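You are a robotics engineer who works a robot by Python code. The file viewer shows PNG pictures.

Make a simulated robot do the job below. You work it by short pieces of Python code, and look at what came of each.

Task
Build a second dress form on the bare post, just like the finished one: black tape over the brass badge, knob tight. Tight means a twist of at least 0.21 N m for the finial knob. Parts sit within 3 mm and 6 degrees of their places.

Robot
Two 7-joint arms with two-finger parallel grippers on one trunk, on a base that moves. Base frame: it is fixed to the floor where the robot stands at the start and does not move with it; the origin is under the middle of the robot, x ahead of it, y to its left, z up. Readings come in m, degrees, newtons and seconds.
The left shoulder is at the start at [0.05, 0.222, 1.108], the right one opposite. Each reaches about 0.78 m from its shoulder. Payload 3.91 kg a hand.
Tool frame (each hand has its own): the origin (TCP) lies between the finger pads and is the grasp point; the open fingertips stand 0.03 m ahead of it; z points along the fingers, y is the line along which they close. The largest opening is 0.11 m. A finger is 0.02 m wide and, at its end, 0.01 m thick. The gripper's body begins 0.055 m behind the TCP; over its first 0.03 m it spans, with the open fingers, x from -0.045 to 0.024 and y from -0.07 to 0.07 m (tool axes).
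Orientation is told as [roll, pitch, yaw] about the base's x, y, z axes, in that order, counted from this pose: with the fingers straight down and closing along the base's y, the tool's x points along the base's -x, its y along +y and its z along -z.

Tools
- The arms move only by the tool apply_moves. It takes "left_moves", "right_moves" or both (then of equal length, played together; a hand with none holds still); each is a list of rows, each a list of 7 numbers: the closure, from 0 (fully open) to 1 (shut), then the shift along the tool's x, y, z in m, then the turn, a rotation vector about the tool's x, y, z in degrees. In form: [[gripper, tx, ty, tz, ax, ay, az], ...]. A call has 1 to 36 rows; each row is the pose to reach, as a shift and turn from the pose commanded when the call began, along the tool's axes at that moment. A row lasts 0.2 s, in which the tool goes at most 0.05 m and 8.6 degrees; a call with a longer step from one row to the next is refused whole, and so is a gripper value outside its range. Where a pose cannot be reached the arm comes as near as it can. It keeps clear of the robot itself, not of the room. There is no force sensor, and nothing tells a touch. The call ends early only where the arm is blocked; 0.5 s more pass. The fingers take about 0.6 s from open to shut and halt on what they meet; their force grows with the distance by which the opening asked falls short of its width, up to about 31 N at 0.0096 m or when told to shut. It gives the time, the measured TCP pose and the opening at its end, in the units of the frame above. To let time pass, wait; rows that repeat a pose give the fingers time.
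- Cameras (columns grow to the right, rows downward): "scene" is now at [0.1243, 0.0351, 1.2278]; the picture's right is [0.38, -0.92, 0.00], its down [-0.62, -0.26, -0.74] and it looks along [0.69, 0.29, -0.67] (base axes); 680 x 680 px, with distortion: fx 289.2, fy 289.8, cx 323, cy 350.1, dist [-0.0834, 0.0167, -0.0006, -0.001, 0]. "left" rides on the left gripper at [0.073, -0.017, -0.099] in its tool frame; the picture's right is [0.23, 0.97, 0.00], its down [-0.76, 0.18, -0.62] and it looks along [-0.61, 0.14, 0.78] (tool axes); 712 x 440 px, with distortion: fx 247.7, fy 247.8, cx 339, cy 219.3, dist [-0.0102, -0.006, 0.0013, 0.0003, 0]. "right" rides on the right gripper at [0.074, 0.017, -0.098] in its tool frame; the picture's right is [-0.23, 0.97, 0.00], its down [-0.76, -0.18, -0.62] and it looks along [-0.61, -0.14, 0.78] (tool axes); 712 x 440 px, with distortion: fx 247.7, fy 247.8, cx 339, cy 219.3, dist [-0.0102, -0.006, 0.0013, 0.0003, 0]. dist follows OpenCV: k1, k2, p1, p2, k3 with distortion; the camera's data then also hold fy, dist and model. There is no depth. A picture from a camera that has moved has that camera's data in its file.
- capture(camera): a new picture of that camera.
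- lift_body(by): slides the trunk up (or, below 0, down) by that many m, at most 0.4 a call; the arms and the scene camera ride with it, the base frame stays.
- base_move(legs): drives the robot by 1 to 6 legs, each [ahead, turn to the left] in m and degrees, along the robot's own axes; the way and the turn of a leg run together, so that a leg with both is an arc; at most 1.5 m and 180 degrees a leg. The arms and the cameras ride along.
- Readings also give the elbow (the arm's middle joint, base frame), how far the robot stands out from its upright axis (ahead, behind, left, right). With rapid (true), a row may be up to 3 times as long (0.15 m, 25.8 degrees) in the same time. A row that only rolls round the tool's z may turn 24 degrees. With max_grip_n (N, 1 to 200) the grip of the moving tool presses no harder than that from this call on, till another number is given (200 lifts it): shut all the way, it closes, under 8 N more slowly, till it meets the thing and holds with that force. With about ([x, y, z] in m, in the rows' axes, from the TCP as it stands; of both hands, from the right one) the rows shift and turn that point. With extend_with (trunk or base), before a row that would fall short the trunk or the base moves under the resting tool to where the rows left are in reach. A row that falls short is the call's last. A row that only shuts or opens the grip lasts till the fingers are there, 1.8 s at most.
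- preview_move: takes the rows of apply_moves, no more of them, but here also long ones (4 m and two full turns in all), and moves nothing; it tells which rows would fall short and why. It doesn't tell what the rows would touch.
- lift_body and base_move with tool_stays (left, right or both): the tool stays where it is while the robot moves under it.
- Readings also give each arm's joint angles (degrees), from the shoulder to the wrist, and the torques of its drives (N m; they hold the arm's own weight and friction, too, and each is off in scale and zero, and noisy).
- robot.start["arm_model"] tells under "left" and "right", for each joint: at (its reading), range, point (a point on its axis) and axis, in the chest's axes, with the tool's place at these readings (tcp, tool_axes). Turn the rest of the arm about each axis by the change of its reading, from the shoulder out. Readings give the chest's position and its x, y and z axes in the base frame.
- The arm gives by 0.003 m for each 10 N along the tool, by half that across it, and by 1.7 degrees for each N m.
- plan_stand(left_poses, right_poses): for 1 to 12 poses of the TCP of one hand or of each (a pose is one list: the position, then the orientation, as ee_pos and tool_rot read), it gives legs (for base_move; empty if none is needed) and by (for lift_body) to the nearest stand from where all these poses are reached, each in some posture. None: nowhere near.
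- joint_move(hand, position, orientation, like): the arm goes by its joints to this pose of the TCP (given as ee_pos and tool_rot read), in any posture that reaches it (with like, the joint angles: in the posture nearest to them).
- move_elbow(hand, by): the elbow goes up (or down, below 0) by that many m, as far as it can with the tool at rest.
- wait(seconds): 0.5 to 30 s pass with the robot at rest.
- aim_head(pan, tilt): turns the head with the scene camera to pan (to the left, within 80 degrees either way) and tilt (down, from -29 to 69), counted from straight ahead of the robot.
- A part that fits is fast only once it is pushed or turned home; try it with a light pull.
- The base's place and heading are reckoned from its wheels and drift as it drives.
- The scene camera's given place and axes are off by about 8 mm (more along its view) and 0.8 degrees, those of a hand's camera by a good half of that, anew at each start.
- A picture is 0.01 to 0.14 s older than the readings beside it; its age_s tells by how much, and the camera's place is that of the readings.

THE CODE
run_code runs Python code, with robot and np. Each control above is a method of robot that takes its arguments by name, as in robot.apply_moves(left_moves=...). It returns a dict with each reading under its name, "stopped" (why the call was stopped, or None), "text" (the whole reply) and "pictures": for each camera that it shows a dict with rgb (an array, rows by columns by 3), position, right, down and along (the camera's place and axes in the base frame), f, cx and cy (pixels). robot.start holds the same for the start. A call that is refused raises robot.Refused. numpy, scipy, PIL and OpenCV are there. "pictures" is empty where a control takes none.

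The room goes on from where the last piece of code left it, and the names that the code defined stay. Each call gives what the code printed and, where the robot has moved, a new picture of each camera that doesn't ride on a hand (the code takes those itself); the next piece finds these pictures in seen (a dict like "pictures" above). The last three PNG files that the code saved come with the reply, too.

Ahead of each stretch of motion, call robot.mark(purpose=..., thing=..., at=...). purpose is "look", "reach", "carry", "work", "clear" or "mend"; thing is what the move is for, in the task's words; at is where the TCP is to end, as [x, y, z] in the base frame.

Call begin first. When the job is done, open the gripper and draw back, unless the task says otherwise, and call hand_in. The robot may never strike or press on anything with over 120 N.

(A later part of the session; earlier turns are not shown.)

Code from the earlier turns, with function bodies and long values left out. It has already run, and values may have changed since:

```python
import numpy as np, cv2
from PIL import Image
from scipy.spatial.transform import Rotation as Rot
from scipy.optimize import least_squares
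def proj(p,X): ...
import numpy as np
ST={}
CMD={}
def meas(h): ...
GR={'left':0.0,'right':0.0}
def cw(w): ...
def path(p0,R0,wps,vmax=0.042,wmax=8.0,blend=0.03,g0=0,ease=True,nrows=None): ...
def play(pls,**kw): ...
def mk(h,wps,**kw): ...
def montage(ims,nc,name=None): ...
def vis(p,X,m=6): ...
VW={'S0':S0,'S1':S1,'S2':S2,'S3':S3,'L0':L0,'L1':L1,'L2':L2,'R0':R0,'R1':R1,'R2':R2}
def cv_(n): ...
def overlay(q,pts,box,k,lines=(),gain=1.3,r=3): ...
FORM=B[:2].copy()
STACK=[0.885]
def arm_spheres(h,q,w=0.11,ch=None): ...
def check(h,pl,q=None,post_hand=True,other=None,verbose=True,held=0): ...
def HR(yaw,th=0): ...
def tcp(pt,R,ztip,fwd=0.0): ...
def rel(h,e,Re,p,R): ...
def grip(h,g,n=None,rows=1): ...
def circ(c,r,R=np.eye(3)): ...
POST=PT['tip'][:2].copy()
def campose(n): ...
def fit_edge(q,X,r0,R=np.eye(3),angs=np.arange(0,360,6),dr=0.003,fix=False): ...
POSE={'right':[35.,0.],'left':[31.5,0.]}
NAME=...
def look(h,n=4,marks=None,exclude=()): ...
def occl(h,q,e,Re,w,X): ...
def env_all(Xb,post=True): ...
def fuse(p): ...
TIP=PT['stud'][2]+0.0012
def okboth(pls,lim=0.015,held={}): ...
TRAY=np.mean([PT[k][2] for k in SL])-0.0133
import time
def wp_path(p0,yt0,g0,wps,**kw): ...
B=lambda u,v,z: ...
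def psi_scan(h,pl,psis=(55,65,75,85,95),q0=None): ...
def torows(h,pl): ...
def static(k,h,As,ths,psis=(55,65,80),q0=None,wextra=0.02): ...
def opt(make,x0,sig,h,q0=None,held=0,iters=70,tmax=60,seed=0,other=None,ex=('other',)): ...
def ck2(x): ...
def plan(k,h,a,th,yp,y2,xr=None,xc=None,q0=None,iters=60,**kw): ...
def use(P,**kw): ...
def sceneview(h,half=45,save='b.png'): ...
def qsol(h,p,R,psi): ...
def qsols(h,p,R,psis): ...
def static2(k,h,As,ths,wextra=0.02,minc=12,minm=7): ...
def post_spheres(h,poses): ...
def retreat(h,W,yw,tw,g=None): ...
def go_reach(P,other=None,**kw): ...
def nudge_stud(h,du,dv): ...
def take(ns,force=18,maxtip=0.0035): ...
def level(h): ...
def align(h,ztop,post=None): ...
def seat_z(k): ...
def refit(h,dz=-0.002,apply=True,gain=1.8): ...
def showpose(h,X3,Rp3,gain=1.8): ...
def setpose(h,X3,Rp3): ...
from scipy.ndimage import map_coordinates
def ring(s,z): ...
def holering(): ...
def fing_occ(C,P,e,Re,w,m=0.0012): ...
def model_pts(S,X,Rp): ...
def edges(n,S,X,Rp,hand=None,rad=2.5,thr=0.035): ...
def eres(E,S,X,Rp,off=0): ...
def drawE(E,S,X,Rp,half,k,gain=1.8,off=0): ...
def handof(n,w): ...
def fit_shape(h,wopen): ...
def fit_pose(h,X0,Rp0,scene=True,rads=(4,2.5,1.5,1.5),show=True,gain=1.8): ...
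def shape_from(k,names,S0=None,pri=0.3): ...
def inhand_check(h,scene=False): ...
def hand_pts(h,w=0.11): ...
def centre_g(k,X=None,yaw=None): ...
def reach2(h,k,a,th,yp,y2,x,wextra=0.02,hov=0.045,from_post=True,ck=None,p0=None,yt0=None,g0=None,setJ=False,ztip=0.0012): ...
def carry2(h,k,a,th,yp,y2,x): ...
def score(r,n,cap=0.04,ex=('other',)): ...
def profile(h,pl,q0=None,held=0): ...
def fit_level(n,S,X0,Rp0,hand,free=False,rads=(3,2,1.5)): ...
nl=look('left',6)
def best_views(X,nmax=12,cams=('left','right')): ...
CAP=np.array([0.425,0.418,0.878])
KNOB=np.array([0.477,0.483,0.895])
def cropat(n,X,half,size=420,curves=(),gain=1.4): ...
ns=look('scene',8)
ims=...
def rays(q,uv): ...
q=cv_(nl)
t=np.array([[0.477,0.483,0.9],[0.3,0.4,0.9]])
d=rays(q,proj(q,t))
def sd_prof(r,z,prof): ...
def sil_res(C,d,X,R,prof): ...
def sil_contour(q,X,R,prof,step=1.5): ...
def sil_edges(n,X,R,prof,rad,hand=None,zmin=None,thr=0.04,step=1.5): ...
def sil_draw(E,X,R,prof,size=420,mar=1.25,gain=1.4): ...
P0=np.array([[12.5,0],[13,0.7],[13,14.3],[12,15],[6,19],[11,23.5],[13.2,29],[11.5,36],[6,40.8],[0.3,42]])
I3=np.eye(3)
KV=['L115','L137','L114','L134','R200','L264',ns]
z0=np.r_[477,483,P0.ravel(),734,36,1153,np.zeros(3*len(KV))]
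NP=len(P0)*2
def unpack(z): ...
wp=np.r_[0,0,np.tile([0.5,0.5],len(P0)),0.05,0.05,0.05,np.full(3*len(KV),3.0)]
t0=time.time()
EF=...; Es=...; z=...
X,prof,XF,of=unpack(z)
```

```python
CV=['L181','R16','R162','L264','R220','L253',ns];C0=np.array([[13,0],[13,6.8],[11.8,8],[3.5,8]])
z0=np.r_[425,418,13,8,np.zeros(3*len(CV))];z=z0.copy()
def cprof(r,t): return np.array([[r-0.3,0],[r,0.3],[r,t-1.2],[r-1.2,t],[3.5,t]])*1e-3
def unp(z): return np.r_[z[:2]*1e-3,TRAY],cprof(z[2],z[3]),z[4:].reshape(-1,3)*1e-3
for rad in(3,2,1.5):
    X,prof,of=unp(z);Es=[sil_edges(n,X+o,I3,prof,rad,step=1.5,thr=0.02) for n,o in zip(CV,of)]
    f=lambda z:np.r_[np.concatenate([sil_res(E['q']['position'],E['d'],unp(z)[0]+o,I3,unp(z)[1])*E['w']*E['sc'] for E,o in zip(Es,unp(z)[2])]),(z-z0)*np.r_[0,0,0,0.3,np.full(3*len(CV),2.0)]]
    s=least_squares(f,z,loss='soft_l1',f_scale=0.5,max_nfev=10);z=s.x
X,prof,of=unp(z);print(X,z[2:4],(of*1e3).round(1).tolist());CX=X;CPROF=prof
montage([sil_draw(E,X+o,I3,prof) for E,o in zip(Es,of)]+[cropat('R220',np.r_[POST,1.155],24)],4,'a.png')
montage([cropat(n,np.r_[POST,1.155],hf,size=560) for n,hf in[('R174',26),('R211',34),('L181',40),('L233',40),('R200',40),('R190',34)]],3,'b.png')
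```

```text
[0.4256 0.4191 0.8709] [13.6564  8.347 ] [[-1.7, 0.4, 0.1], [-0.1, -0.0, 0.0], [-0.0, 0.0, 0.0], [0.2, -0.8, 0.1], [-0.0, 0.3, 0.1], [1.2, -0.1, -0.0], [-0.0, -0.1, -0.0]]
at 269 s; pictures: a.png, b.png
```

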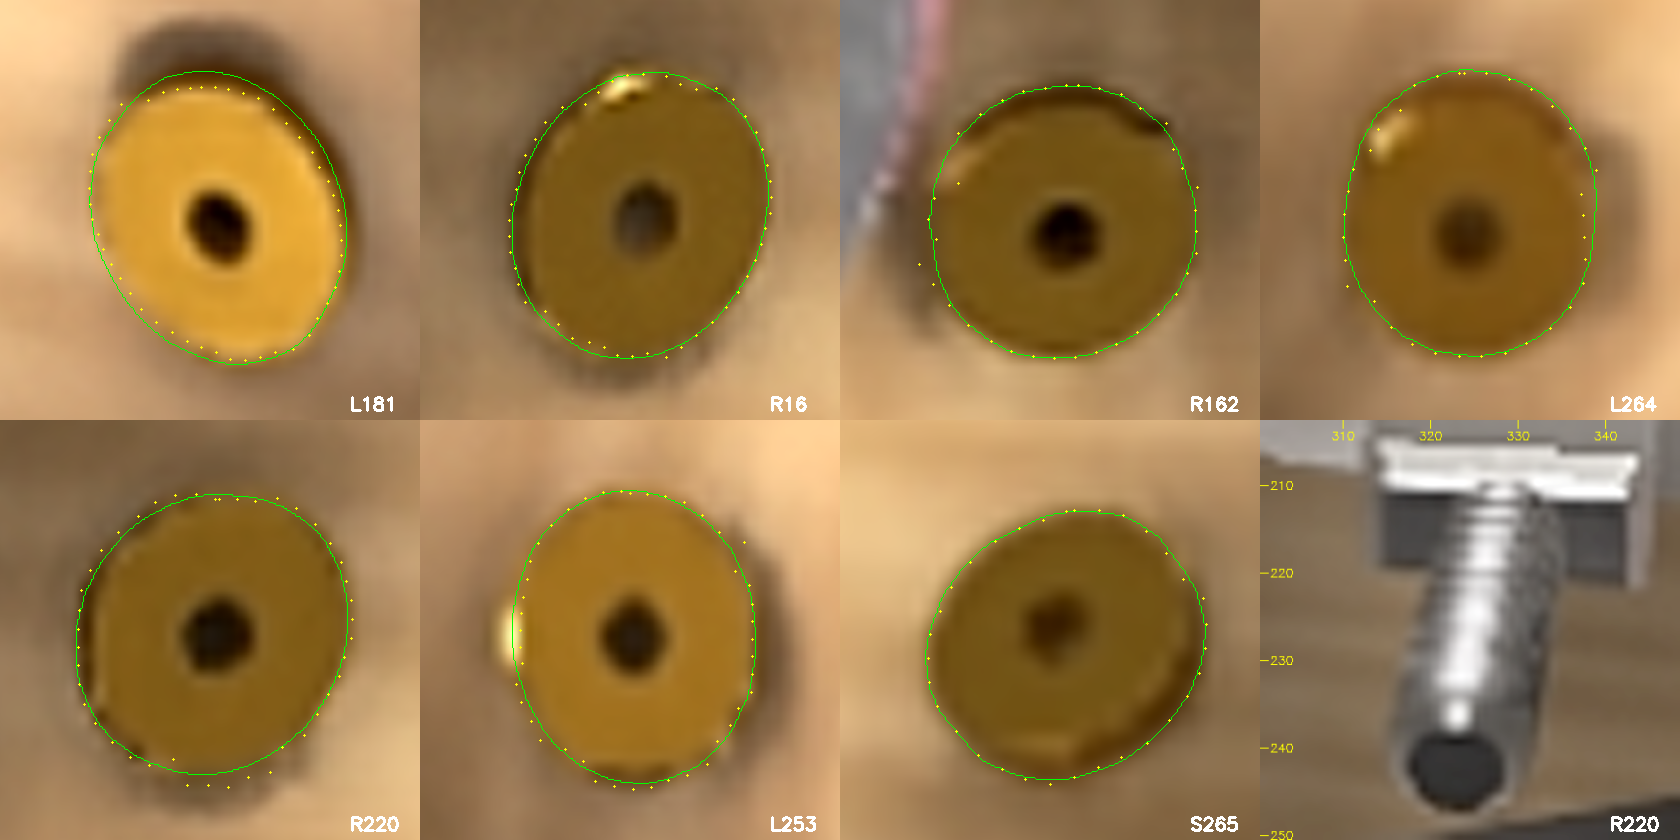

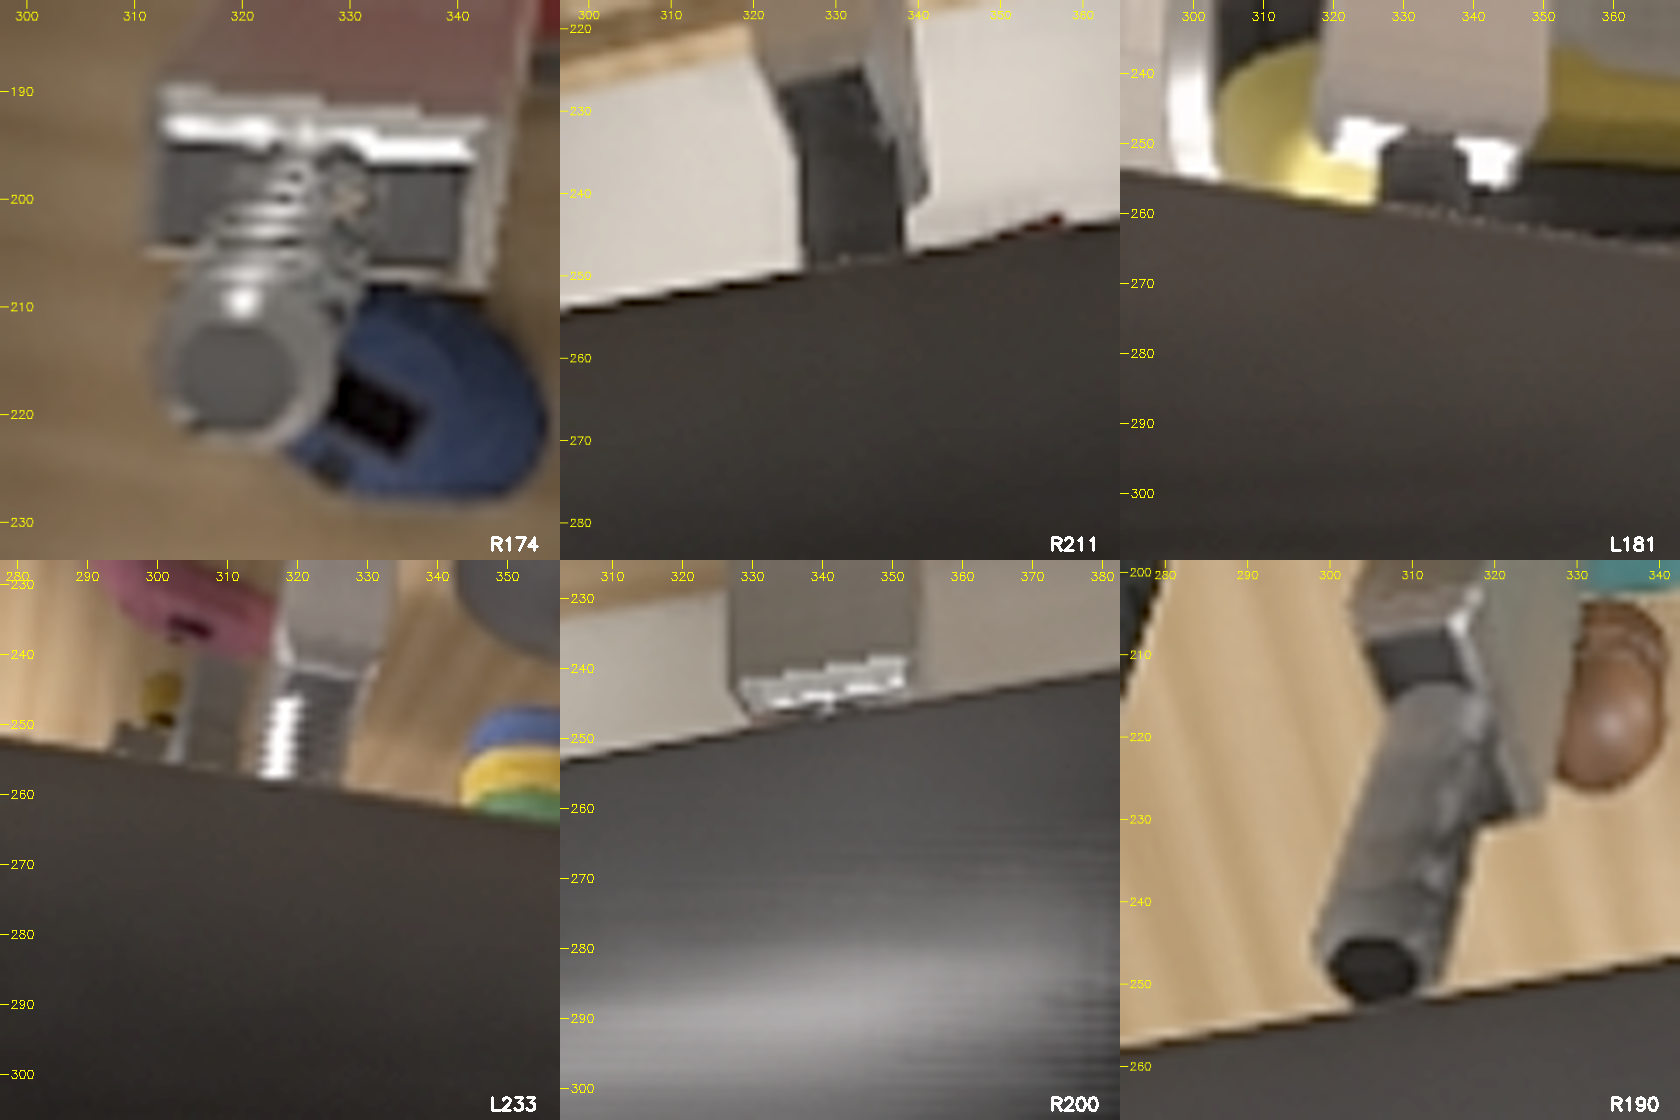

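```python
STACK[0]=1.1438
for yp in(-35,-46,-58):
  for th in(12,16,20):
    R=HR(yp,th);pk=tcp(CX,R,TRAY+0.0008);out=[]
    for q,ps in qsols('left',pk,R,(70,85,100)):
        A,nh=arm_spheres('left',q,0.044);dd=env_all(A[:,:3]);up=A[:,2]>0.93;d=np.minimum(dd['stack'],dd['post'])-A[:,3]
        out.append((int(ps),'body',round(d[:nh][up[:nh]].min()*1e3),'tip',round(d[:nh][~up[:nh]].min()*1e3),'arm',round(d[nh:].min()*1e3),'shirt',round((dd['shirt']-A[:,3]).min()*1e3)))
    print(yp,th,out[1:2],len(out),q.round())
```

```text
-35 12 [(85, 'body', 22, 'tip', 23, 'arm', 60, 'shirt', 97)] 3 [ 49.  55. -75. 121.  62. -73.  -3.]
-35 16 [(85, 'body', 28, 'tip', 23, 'arm', 74, 'shirt', 95)] 3 [ 45.  58. -71. 122.  62. -69.  -5.]
-35 20 [(85, 'body', 34, 'tip', 23, 'arm', 88, 'shirt', 94)] 3 [ 41.  60. -67. 122.  62. -65.  -8.]
-46 12 [(85, 'body', 22, 'tip', 28, 'arm', 60, 'shirt', 99)] 3 [ 50.  55. -74. 119.  65. -74. -16.]
-46 16 [(85, 'body', 28, 'tip', 28, 'arm', 74, 'shirt', 95)] 3 [ 46.  57. -71. 120.  66. -70. -19.]
-46 20 [(85, 'body', 34, 'tip', 29, 'arm', 88, 'shirt', 92)] 3 [ 42.  59. -67. 120.  68. -66. -23.]
-58 12 [(85, 'body', 22, 'tip', 24, 'arm', 59, 'shirt', 93)] 3 [ 51.  54. -74. 117.  68. -75. -30.]
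-58 16 [(85, 'body', 28, 'tip', 24, 'arm', 73, 'shirt', 87)] 3 [ 48.  56. -71. 117.  71. -71. -33.]
-58 20 [(85, 'body', 34, 'tip', 24, 'arm', 87, 'shirt', 79)] 3 [ 44.  58. -68. 116.  74. -68. -37.]
at 269 s; pictures: none, as the robot has not moved
```

```python
NAME['cap']='small brass cap';NAME['knob']='finial knob'
ypc,thc=-46,12;Rc_=HR(ypc,thc);pkc=tcp(CX,Rc_,TRAY+0.0008);gc=cw(0.045);hv=pkc+np.array([-0.007,0.007,0.04])
plL=wp_path(CMD['left'][0],POSE['left'],GR['left'],[((0.39,0.455,1.06),ypc,thc,gc),(hv,ypc,thc,gc)],blend=0.04);plL+=plL[-1:]
plR=retreat('right',np.array([0.54,0.09,1.21]),100,0,0.3)
pls={'left':plL,'right':plR};profile('left',plL)
if okboth(pls,0.012):
    robot.mark(purpose="reach",thing=NAME['cap'],at=pkc.tolist());r=play(pls);POSE['left']=[ypc,thc];POSE['right']=[100,0]
    nl=look('left',6);q=cv_(nl);Xh,rh,er=fit_edge(q,CX+[0,0,0.0083],0.0035,dr=0.0025);print(Xh,rh,er)
    e,Re=campose(nl);E=sil_edges(nl,np.r_[Xh[:2],TRAY],I3,CPROF,3,(e,Re,0.045))
    montage([cropat(nl,Xh,40,700,[circ(Xh,rh)]),sil_draw(E,np.r_[Xh[:2],TRAY],I3,CPROF,700)],2,'a.png')
```

```text
left sh58 sh57 sh55 sh55 sh58 st59 st48 st44 st42 st42
left 10 rows; end q [  89.   58. -113.  124.   78.  -59.  -10.] psi 78 jm [ 48.  73.  34.  14.  44.  19. 148.] {'shirt/hand': (55, 3), 'post/hand': (52, 8), 'stack/hand': (42, 8)}
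right 10 rows; end q [128.  53. -93. 130. 125. -96.   9.] psi 81 jm [ 42.  23.  51.  14.  39.  19. 161.] {'stack/hand': (9, 0), 'post/hand': (58, 3)}
NOT OK right
at 269 s; pictures: none, as the robot has not moved
```

```python
if okboth(pls,0.008):
    robot.mark(purpose="reach",thing=NAME['cap'],at=pkc.tolist());r=play(pls);POSE['left']=[ypc,thc];POSE['right']=[100,0]
    nl=look('left',6);q=cv_(nl);Xh,rh,er=fit_edge(q,CX+[0,0,0.0083],0.0035,dr=0.0025);print(Xh,rh,er)
    e,Re=campose(nl);E=sil_edges(nl,np.r_[Xh[:2],TRAY],I3,CPROF,3,(e,Re,0.045))
    montage([cropat(nl,Xh,40,700,[circ(Xh,rh)]),sil_draw(E,np.r_[Xh[:2],TRAY],I3,CPROF,700)],2,'a.png')
```

```text
left 10 rows; end q [  89.   58. -113.  124.   78.  -59.  -10.] psi 78 jm [ 48.  73.  34.  14.  44.  19. 148.] {'shirt/hand': (55, 3), 'post/hand': (52, 8), 'stack/hand': (42, 8)}
right 10 rows; end q [128.  53. -93. 130. 125. -96.   9.] psi 81 jm [ 42.  23.  51.  14.  39.  19. 161.] {'stack/hand': (9, 0), 'post/hand': (58, 3)}
between arms mm 85
preview: every row is in reach
left t 271.6 p [0.414  0.4292 0.9429] rpy [0.0, -12.3, -46.1] w 0.045 err mm [-1.1 -0.5 -0.2] deg [-0.22 -0.21 -0.1 ] 
   q [91.1, 57.8, -115.1, 124.0, 78.7, -57.6, -10.0] tq [8.58, 0.4, 5.62, 1.44, 0.1, 0.3, -0.02] elb [0.1588, 0.6049, 1.2303] chest [0.2094, 0.0925, 1.2373] stop None
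right t 271.6 p [0.5391 0.0919 1.211 ] rpy [-0.3, -0.1, 100.3] w 0.0768 err mm [-0.9  1.9  1. ] deg [ 0.15 -0.28  0.3 ] 
   q [127.6, 52.6, -92.3, 129.2, 125.0, -96.8, 9.4] tq [7.79, -0.81, 4.17, -3.19, -0.03, 0.02, -0.21] elb [0.6203, -0.1813, 1.3541] chest [0.2094, 0.0925, 1.2373] stop None
L266 no marks
[0.4263 0.4188 0.8792] 0.003498664178279195 0.10451691834816379
at 272 s; pictures: scene, a.png
```

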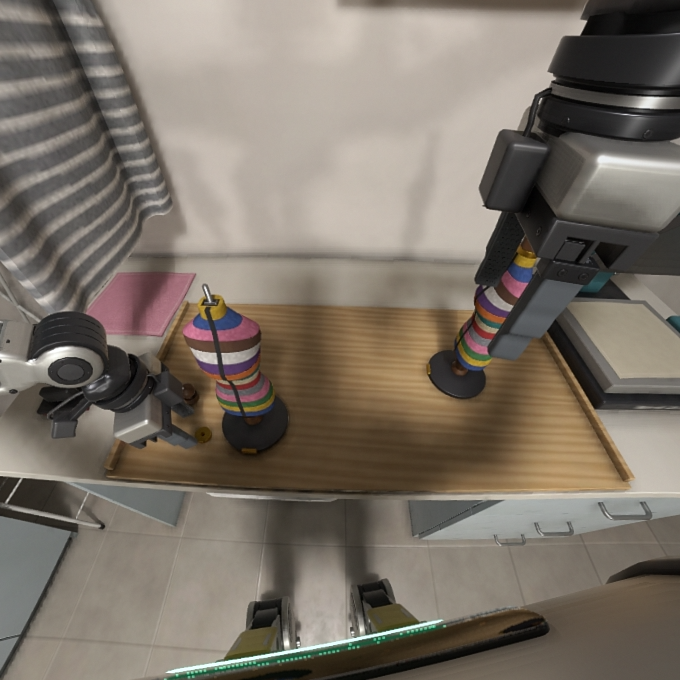

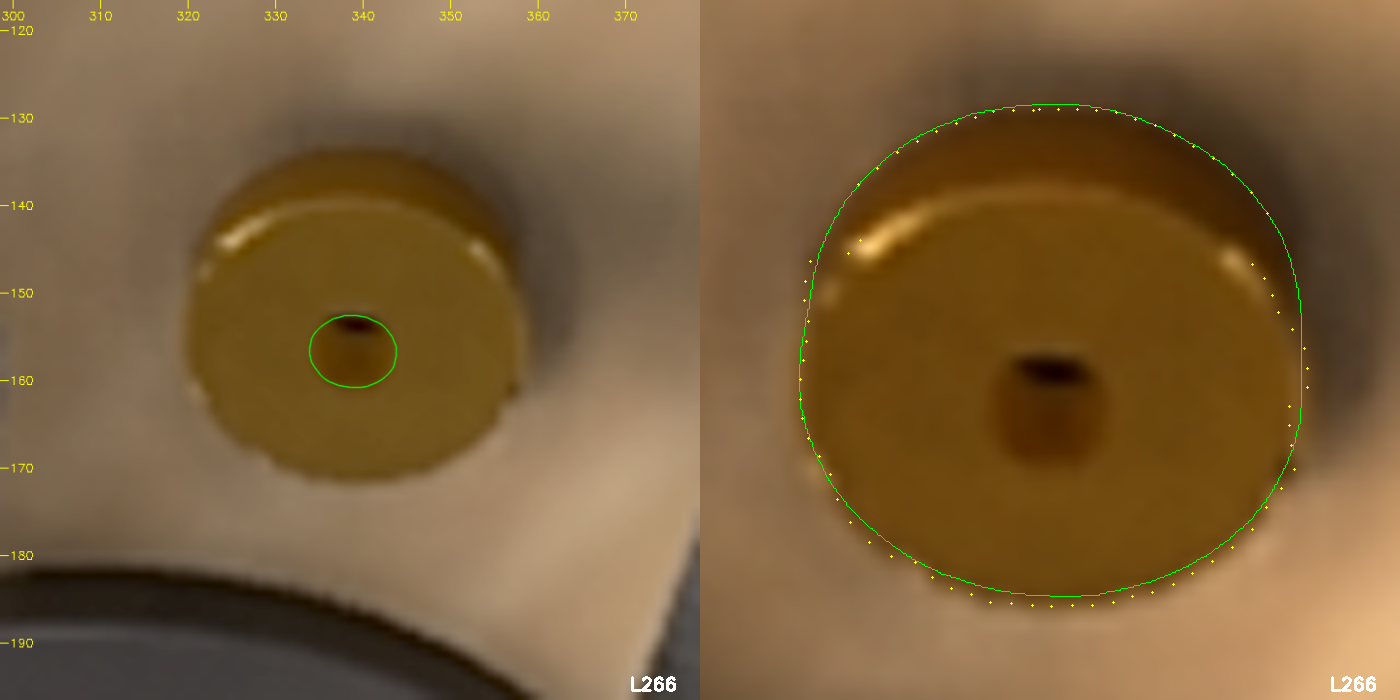

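```python
Xc=np.r_[(Xh[:2]+CX[:2])/2,TRAY];pkc=tcp(Xc,Rc_,TRAY+0.0008);pc,Rcc=rel('left',e,Re,pkc,Rc_);pc[2]+=0.7*(meas('left')[0][2]-CMD['left'][0][2])
pl=mk('left',[(pc,Rcc,gc)],vmax=0.02);check('left',pl);play({'left':pl})
def cap_fit(n,X0,w,show=True,free=False):
    """X0: guess of the underside's centre; level cap at that height"""
    q=cv_(n);e,Re=campose(n);T=CPROF[-1,1];Xh,rh,er=fit_edge(q,X0+[0,0,T],0.0035,dr=0.0025);X=Xh-[0,0,T];z=np.zeros(3);m=np.array([1,1,1. if free else 0])
    for rad in(2.5,1.5):
        E=sil_edges(n,X+z*m*1e-3,I3,CPROF,rad,(e,Re,w),thr=0.02);s=least_squares(lambda z:np.r_[sil_res(q['position'],E['d'],X+z*m*1e-3,I3,CPROF)*E['w']*E['sc'],z*1e-3],z,loss='cauchy',f_scale=0.4);z=s.x
    print(n,'hole',Xh.round(4),'r',round(rh*1e3,2),round(er,2),'outline - hole mm',(z*m).round(2),'in tool',(Re.T@(Xh-e)*1e3).round(1))
    if show: montage([cropat(n,Xh,45,700,[circ(Xh,rh)]),sil_draw(E,X+z*m*1e-3,I3,CPROF,700)],2,'a.png')
    return Xh,X+z*m*1e-3
n1=look('left',6);Xh1,Xs1=cap_fit(n1,Xc,0.045);e1,Re1=campose(n1);print('tip over tray',round((min((e1+Re1@[s*0.0096,0,0.03])[2] for s in(-1,1))-TRAY)*1e3,1))
```

```text
left 4 rows; end q [  86.   52. -117.  119.   74.  -54.   -7.] psi 75 jm [ 80.  75.  30.  21.  86.  57. 163.] {'post/hand': (27, 3), 'stack/hand': (20, 3), 'stack/arm': (57, 3)}
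left t 272.7 p [0.4243 0.4233 0.9033] rpy [0.2, -11.9, -46.1] w 0.045 err mm [0.1 0.4 0.4] deg [-0.05 -0.33 -0.12] 
   q [85.5, 52.7, -116.1, 118.9, 73.6, -54.1, -7.6] tq [7.45, -0.6, 5.2, 1.37, 0.15, 0.52, 0.02] elb [0.184, 0.6028, 1.2131] chest [0.209, 0.0923, 1.2374] stop None
L267 no marks
L267 hole [0.4262 0.4194 0.8793] r 3.19 0.37 outline - hole mm [ 0.38 -0.53  0.  ] in tool [ 0.9 -1.7 24.9]
tip over tray 1.6
at 273 s; pictures: scene, a.png
```

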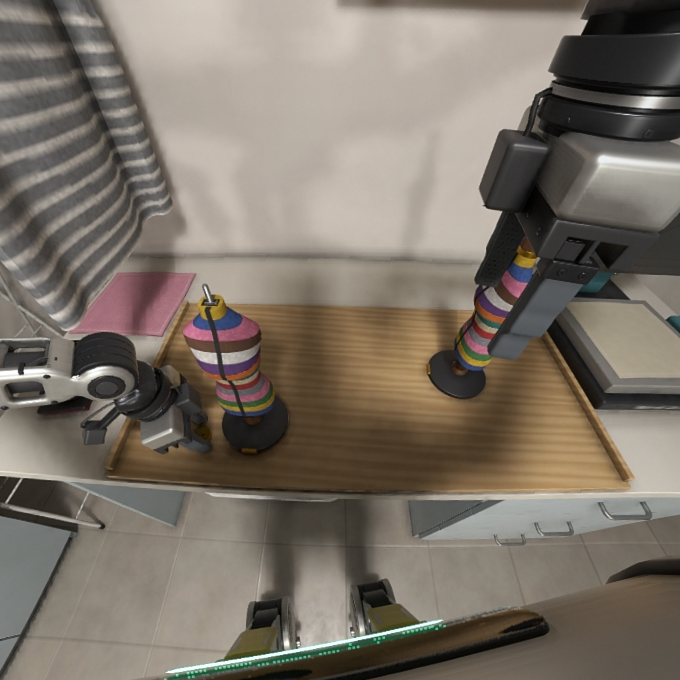

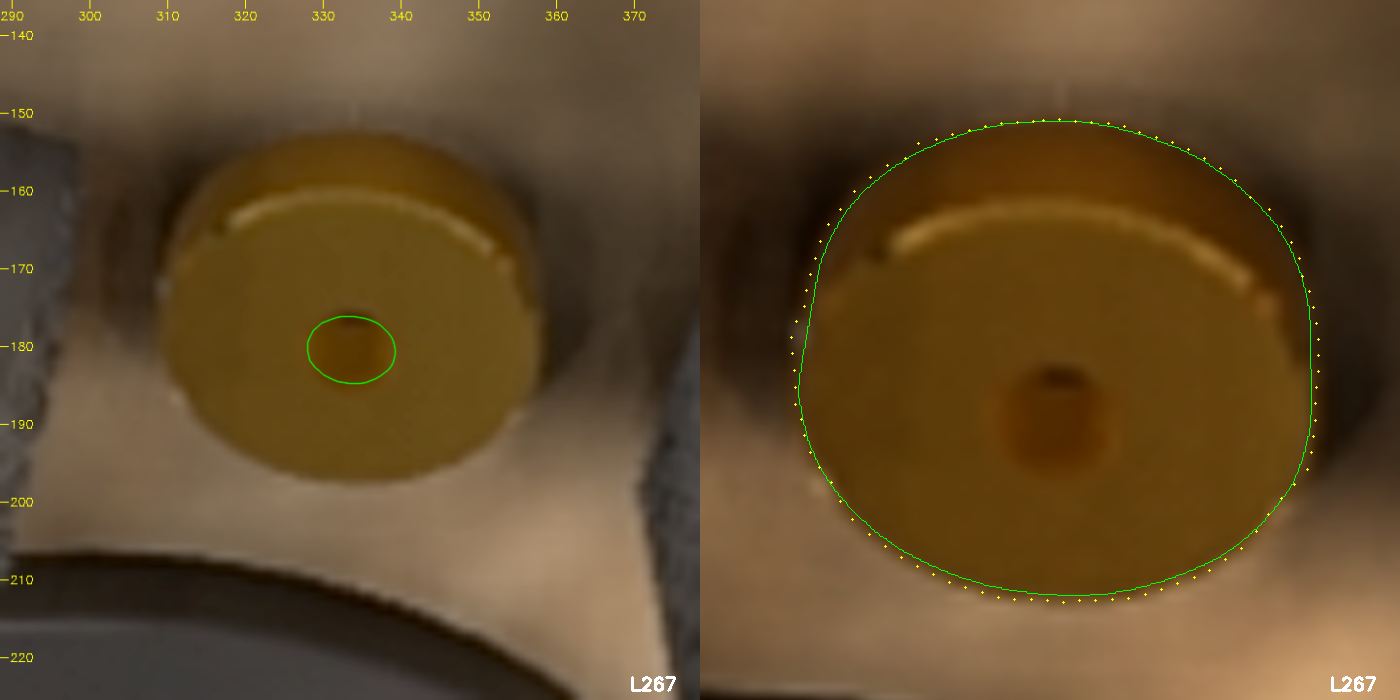

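```python
grip('left',1,18)
n2=look('left',6);wc=ST['left_gripper_width']
VV=[('L266',0.045,np.r_[Xh[:2],TRAY]),(n1,0.045,Xs1),(n2,wc,Xs1+np.r_[(Re1@[0,0.0017,0])[:2],0])];z=np.r_[14,8.3,1.0,np.zeros(6)]
def cp2(z): r,t,c=z[:3];return np.array([[r-0.3,0],[r,0.3],[r,t-c],[r-c,t],[3.5,t]])*1e-3
for rad in(2.5,1.5,1.5):
    Es=[sil_edges(n,X+np.r_[o,0]*1e-3,I3,cp2(z),rad,handof(n,w),thr=0.02) for (n,w,X),o in zip(VV,z[3:].reshape(-1,2))]
    s=least_squares(lambda z:np.r_[np.concatenate([sil_res(E['q']['position'],E['d'],X+np.r_[o,0]*1e-3,I3,cp2(z))*E['w']*E['sc'] for E,(n,w,X),o in zip(Es,VV,z[3:].reshape(-1,2))]),(z[2]-1)*2],z,loss='cauchy',f_scale=0.4);z=s.x
print(z.round(2));CPROF=cp2(z);X2=VV[2][2]+np.r_[z[7:9],0]*1e-3;e2,Re2=campose(n2)
Xh2,_=cap_fit(n2,X2,wc);print('outline centre in tool',(Re2.T@(X2+[0,0,CPROF[-1,1]]-e2)*1e3).round(1),wc)
```

```text
left t 273.6 p [0.4243 0.4229 0.9032] rpy [0.0, -11.6, -46.1] w 0.0266 err mm [ 0.1 -0.   0.3] deg [ 0.03  0.01 -0.16] 
   q [85.6, 52.7, -116.1, 118.9, 73.8, -54.2, -7.8] tq [7.74, 0.31, 5.04, 1.62, -0.09, 0.27, 0.0] elb [0.184, 0.6028, 1.2131] chest [0.2092, 0.0923, 1.2373] stop None
L268 no marks
[13.87  8.48  1.07  0.34 -0.14  0.03 -0.04  0.25 -0.04]
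L268 hole [0.428  0.4206 0.8794] r 3.44 0.27 outline - hole mm [ 0.02 -0.6   0.  ] in tool [ 0.8  0.8 24.8]
outline centre in tool [ 0.3  0.4 24.9] 0.0266
at 274 s; pictures: scene, a.png
```

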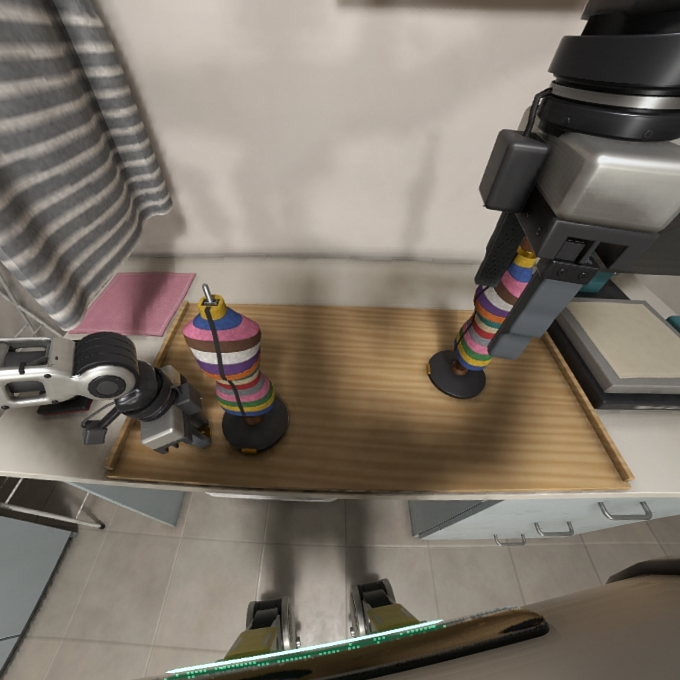

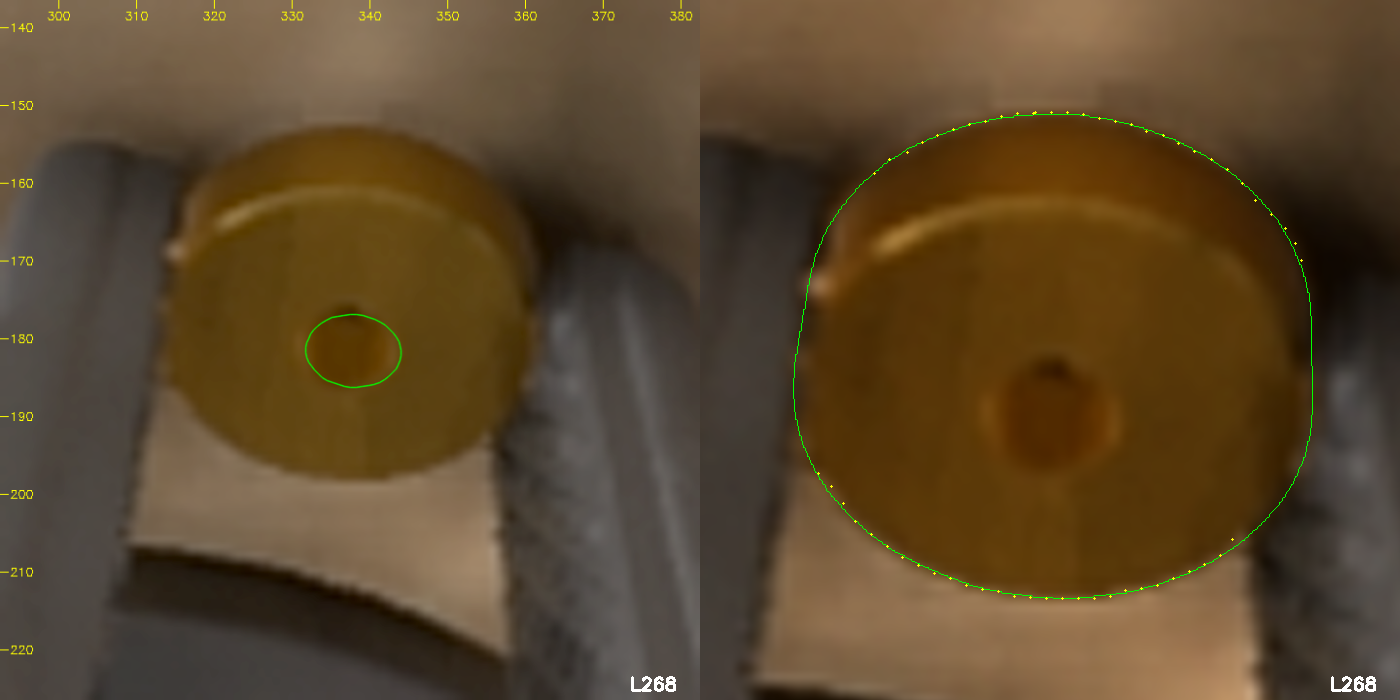

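```python
Tc=CPROF[-1,1];Xu=np.r_[(X2[:2]+Xh2[:2])/2,TRAY];HC=dict(p=Re2.T@(Xu-e2),R=Re2.T.copy(),prof=CPROF);print(HC['p'])
def goal_r(H,z,post,Rh):
    """hand pose nearest to Rh in which the held round part is upright with its underside's centre at (post,z)"""
    ax=Rh@H['R'][:,2];v=np.cross(ax,[0,0,1]);R=Rot.from_rotvec(v/max(np.linalg.norm(v),1e-9)*np.arcsin(np.linalg.norm(v))).as_matrix()@Rh
    return np.r_[post,z]-R@H['p'],R
tg,Rt=goal_r(HC,TIP+0.006,POST,HR(-46,12));c0,R0_=CMD['left']
a_=path(c0,R0_,[(c0+[-0.004,0.004,0.04],R0_,1),((0.412,0.433,1.05),R0_,1),((0.425,0.42,1.215),Rt,1),(np.r_[tg[:2],1.228],Rt,1)],g0=1,blend=0.035);pl=a_+path(a_[-1][0],Rt,[(tg,Rt,1)],vmax=0.018,g0=1);pl+=pl[-1:]
chk=[(p,R_,cw(0.028)) for p,R_,g in pl];profile('left',chk)
if okboth({'left':chk},0.012,{'left':0.014}):
    robot.mark(purpose="carry",thing='small brass cap onto the stud',at=(tg-[0,0,0.026]).tolist());play({'left':pl})
    nl=look('left',6);ns=look('scene',8);e,Re=campose(nl);X=e+Re@HC['p'];Rp=Re@HC['R'];print(X,(X[:2]-POST)*1e3)
    SPROF=np.array([[3,-22],[3,-2],[2,0],[0.1,0]])*1e-3
    def cur(X,Rp,prof,ps): return [circ(X+Rp[:,2]*z,r) for r,z in prof]+[circ(np.r_[ps,TIP+z],r) for r,z in SPROF[:3]]
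    montage([cropat(nl,X-[0,0,0.006],55,800,cur(X,Rp,CPROF[[1,3,4]],POST)),cropat(ns,X-[0,0,0.008],30,800,cur(X,Rp,CPROF[[1,3,4]],POST))],2,'a.png')
```

```text
[0.0023 0.0006 0.0331]
left st23 st36 st33 st35 st45 st51 st53 st68 po65 po45 po34 po34 po29 po18 po13 po13
left 16 rows; end q [119.  38. -94. 111. 118. -83.  -4.] psi 79 jm [ 48.  60.  31.  16.  44.  26. 160.] {'post/hand': (28, 0), 'stack/hand': (23, 0), 'stack/arm': (59, 0), 'post/held': (22, 0), 'stack/held': (22, 0)}
preview: every row is in reach
left t 276.9 p [0.4836 0.3562 1.2045] rpy [0.0, -11.6, -46.1] w 0.0266 err mm [-0.2  0.5 -0.2] deg [ 0.03  0.06 -0.1 ] 
   q [118.6, 38.1, -93.1, 111.5, 117.0, -83.6, -3.6] tq [9.43, -0.32, 6.07, -1.99, 0.05, 0.37, 0.0] elb [0.2364, 0.5641, 1.3541] chest [0.2092, 0.0919, 1.2383] stop None
L269 no marks
S270 no marks
[0.4875 0.3526 1.1719] [ 0.0918 -0.2383]
at 277 s; pictures: scene, a.png
```

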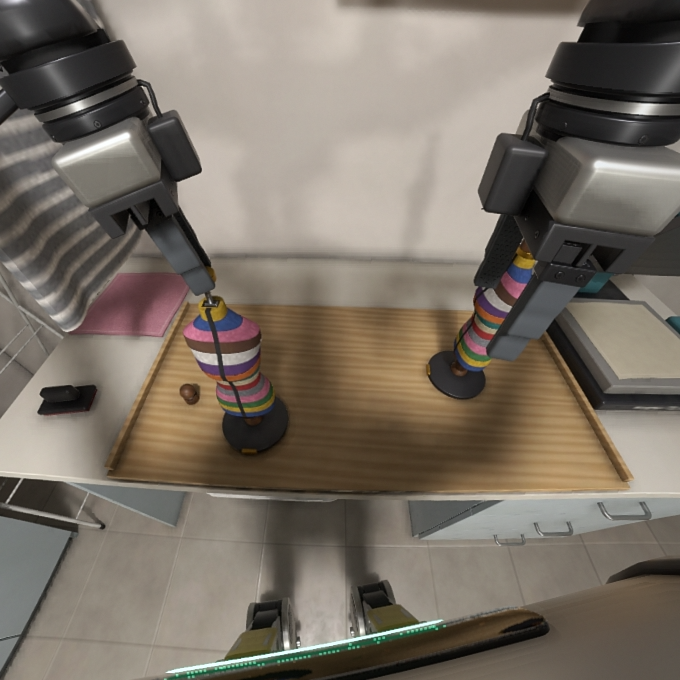

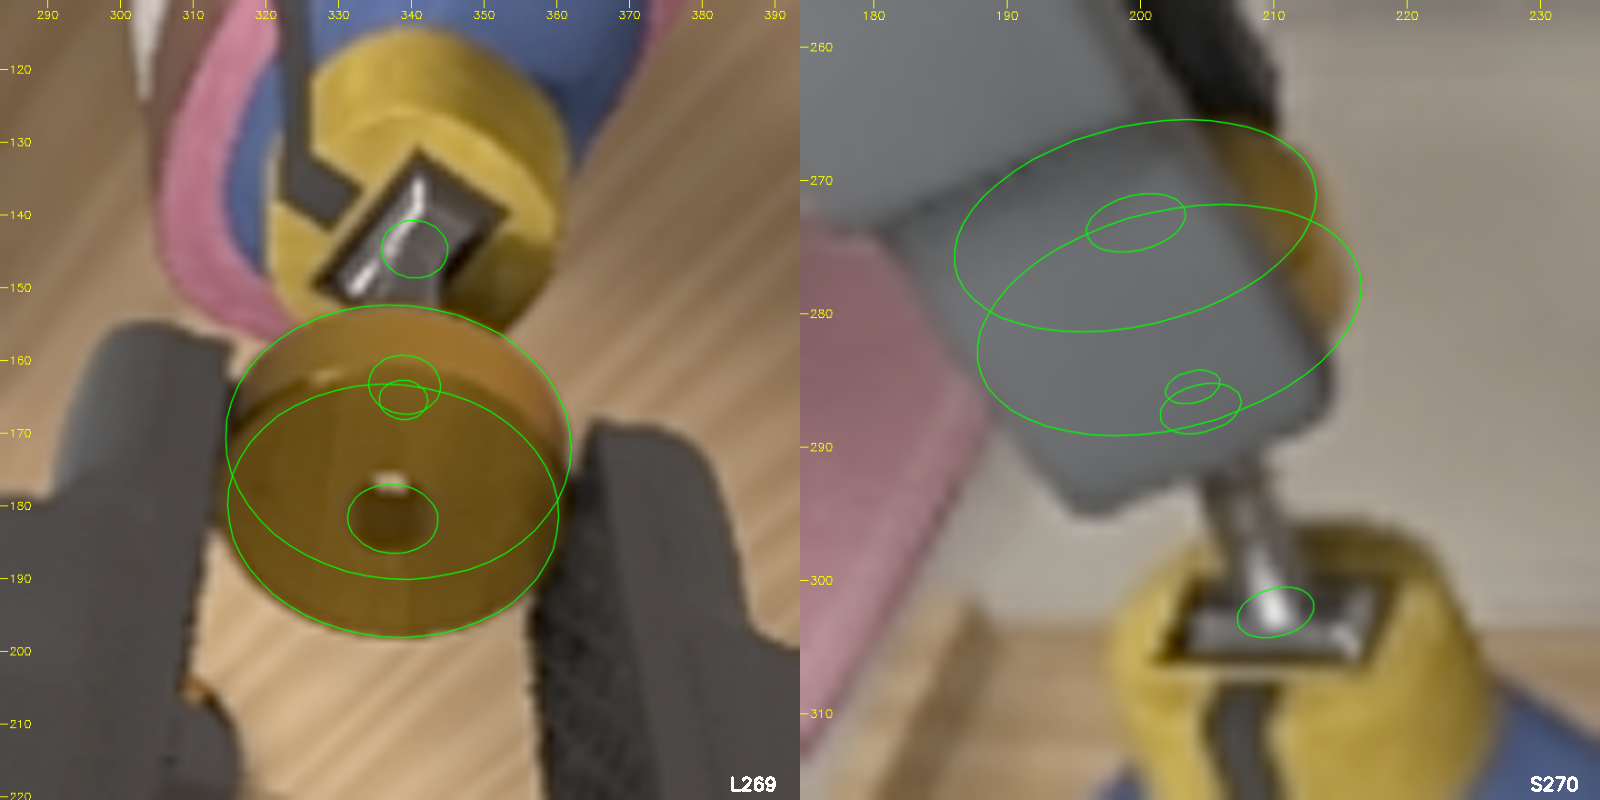

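```python
def down_r(h,H,n,z,post,v=0.006):
    e,Re=campose(n);tg,R=goal_r(H,z,post,Re);pc,Rc=rel(h,e,Re,tg,R);c0=CMD[h][0];print('correction mm',((pc-c0)*1e3).round(1),'deg',Rot.from_matrix(Rc@CMD[h][1].T).as_rotvec(degrees=True).round(1))
    a=np.r_[pc[:2],c0[2]-0.001];return play({h:[(a,Rc,1)]+path(a,Rc,[(pc,Rc,1)],vmax=v,g0=1)})
down_r('left',HC,nl,1.156,POST+[-0.0001,-0.0006])
nl=look('left',6);ns=look('scene',8);e,Re=campose(nl);X=e+Re@HC['p'];Rp=Re@HC['R'];print(X,(X[:2]-POST)*1e3)
montage([cropat(nl,X,40,800,cur(X,Rp,CPROF[[1,3,4]],POST)[:3]),cropat(ns,X-[0,0,0.003],30,800,cur(X,Rp,CPROF[[1,3,4]],POST))],2,'a.png')
```

```text
correction mm [ -0.2  -0.4 -15.9] deg [ 0. -0. -0.]
left t 278.4 p [0.4827 0.3569 1.1891] rpy [0.0, -11.6, -46.1] w 0.0266 err mm [-1.   1.6  0.3] deg [ 0.    0.06 -0.1 ] 
   q [118.2, 38.6, -95.4, 113.2, 115.7, -81.0, -3.4] tq [9.85, -0.93, 6.05, -1.53, 0.26, 0.02, 0.02] elb [0.2352, 0.5636, 1.3521] chest [0.2094, 0.0916, 1.2381] stop None
L271 no marks
S272 no marks
[0.4865 0.3532 1.1564] [-0.8839  0.3284]
at 278 s; pictures: scene, a.png
```

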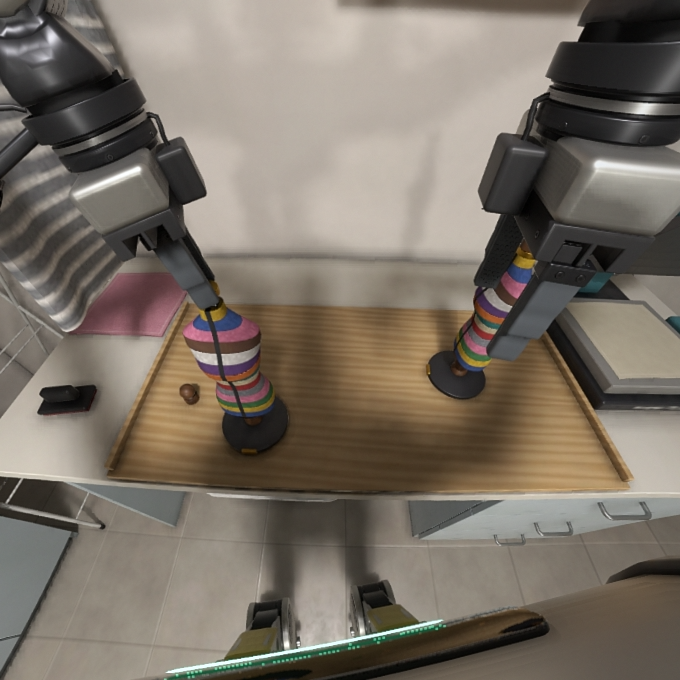

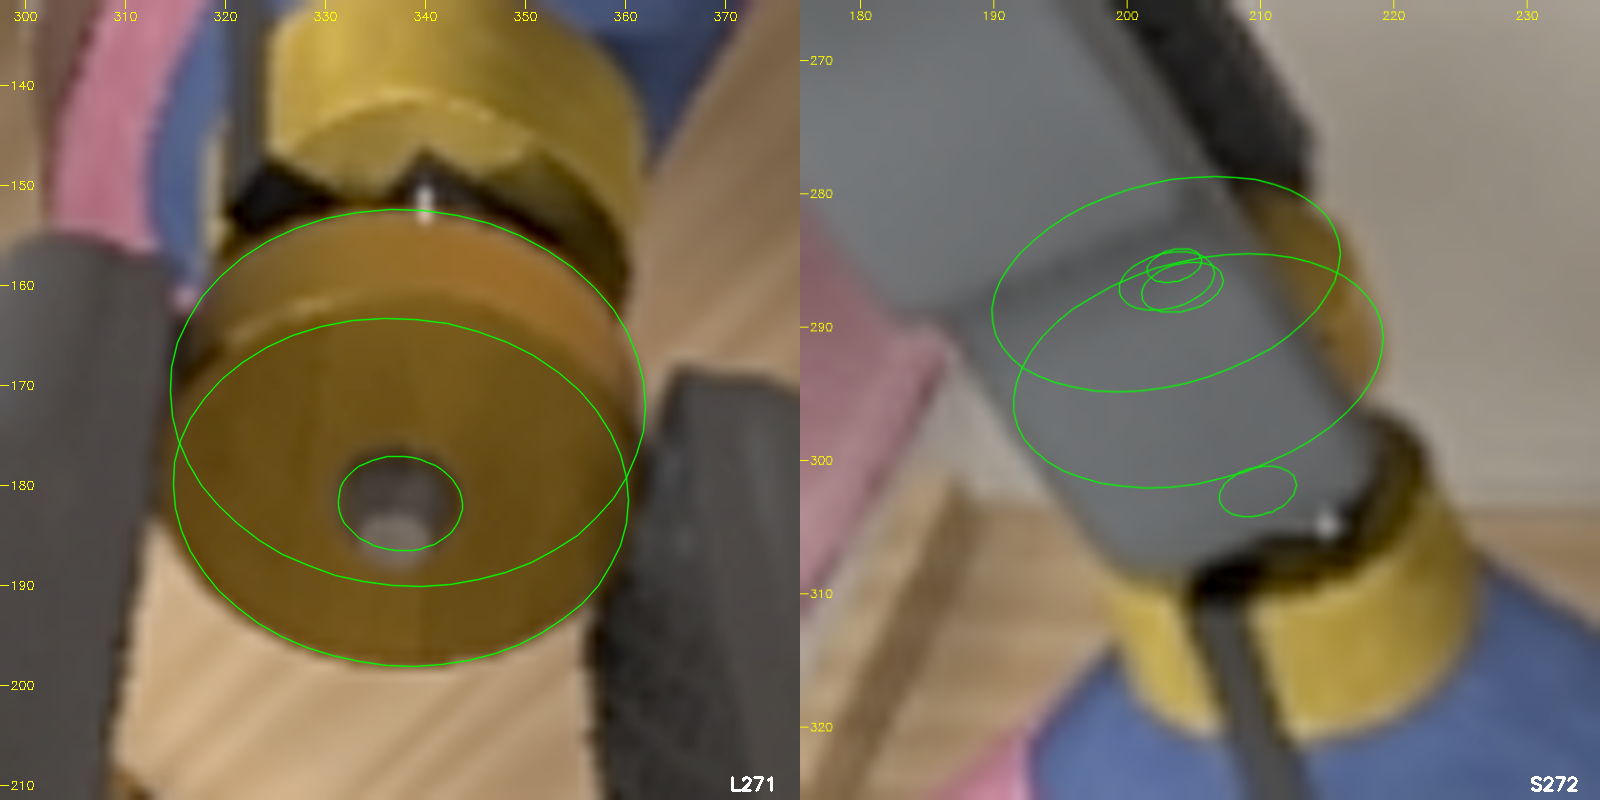

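```python
c0,Rc=CMD['left'];play({'left':mk('left',[(c0-[0,0,X[2]-1.1452],Rc,1)],vmax=0.007)})
robot.mark(purpose="clear",thing=NAME['cap'],at=CMD['left'][0].tolist());grip('left',cw(0.048),rows=2)
nl=look('left',6);ns=look('scene',8);Xs=np.r_[POST,1.1438];e,Re=campose(nl)
z=np.zeros(3)
for rad in(3,1.5):
    E=sil_edges(nl,Xs+z*1e-3,I3,CPROF,rad,(e,Re,0.048),thr=0.02);s=least_squares(lambda z:np.r_[sil_res(E['q']['position'],E['d'],Xs+z*1e-3,I3,CPROF)*E['w']*E['sc'],z*0.3],z,loss='cauchy',f_scale=0.4);z=s.x
print('cap off seat mm',z.round(2));Xcap=Xs+z*1e-3
montage([cropat(nl,Xs,50,800,cur(Xcap,I3,CPROF[[1,3,4]],POST)),cropat(ns,Xs,30,800,cur(Xs,I3,CPROF[[1,3,4]],POST))],2,'a.png')
```

```text
left t 279.6 p [0.4827 0.3555 1.1774] rpy [0.0, -11.6, -46.1] w 0.0266 err mm [-1.   0.2 -0.1] deg [ 0.    0.06 -0.1 ] 
   q [117.1, 38.6, -95.9, 114.1, 114.3, -80.0, -2.9] tq [9.21, -0.33, 5.91, -1.4, -0.02, 0.42, 0.04] elb [0.2374, 0.5663, 1.3484] chest [0.2092, 0.0919, 1.2381] stop None
left t 280.4 p [0.4827 0.3555 1.1772] rpy [0.0, -11.6, -46.1] w 0.0475 err mm [-1.   0.2 -0.3] deg [ 0.    0.06 -0.1 ] 
   q [117.1, 38.6, -95.9, 114.1, 114.3, -80.0, -2.9] tq [9.33, -0.98, 5.9, -1.97, 0.07, 0.28, -0.02] elb [0.2374, 0.5663, 1.3484] chest [0.2092, 0.0919, 1.2382] stop None
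L273 no marks
S274 no marks
cap off seat mm [-1.06 -0.51  0.9 ]
at 280 s; pictures: scene, a.png
```

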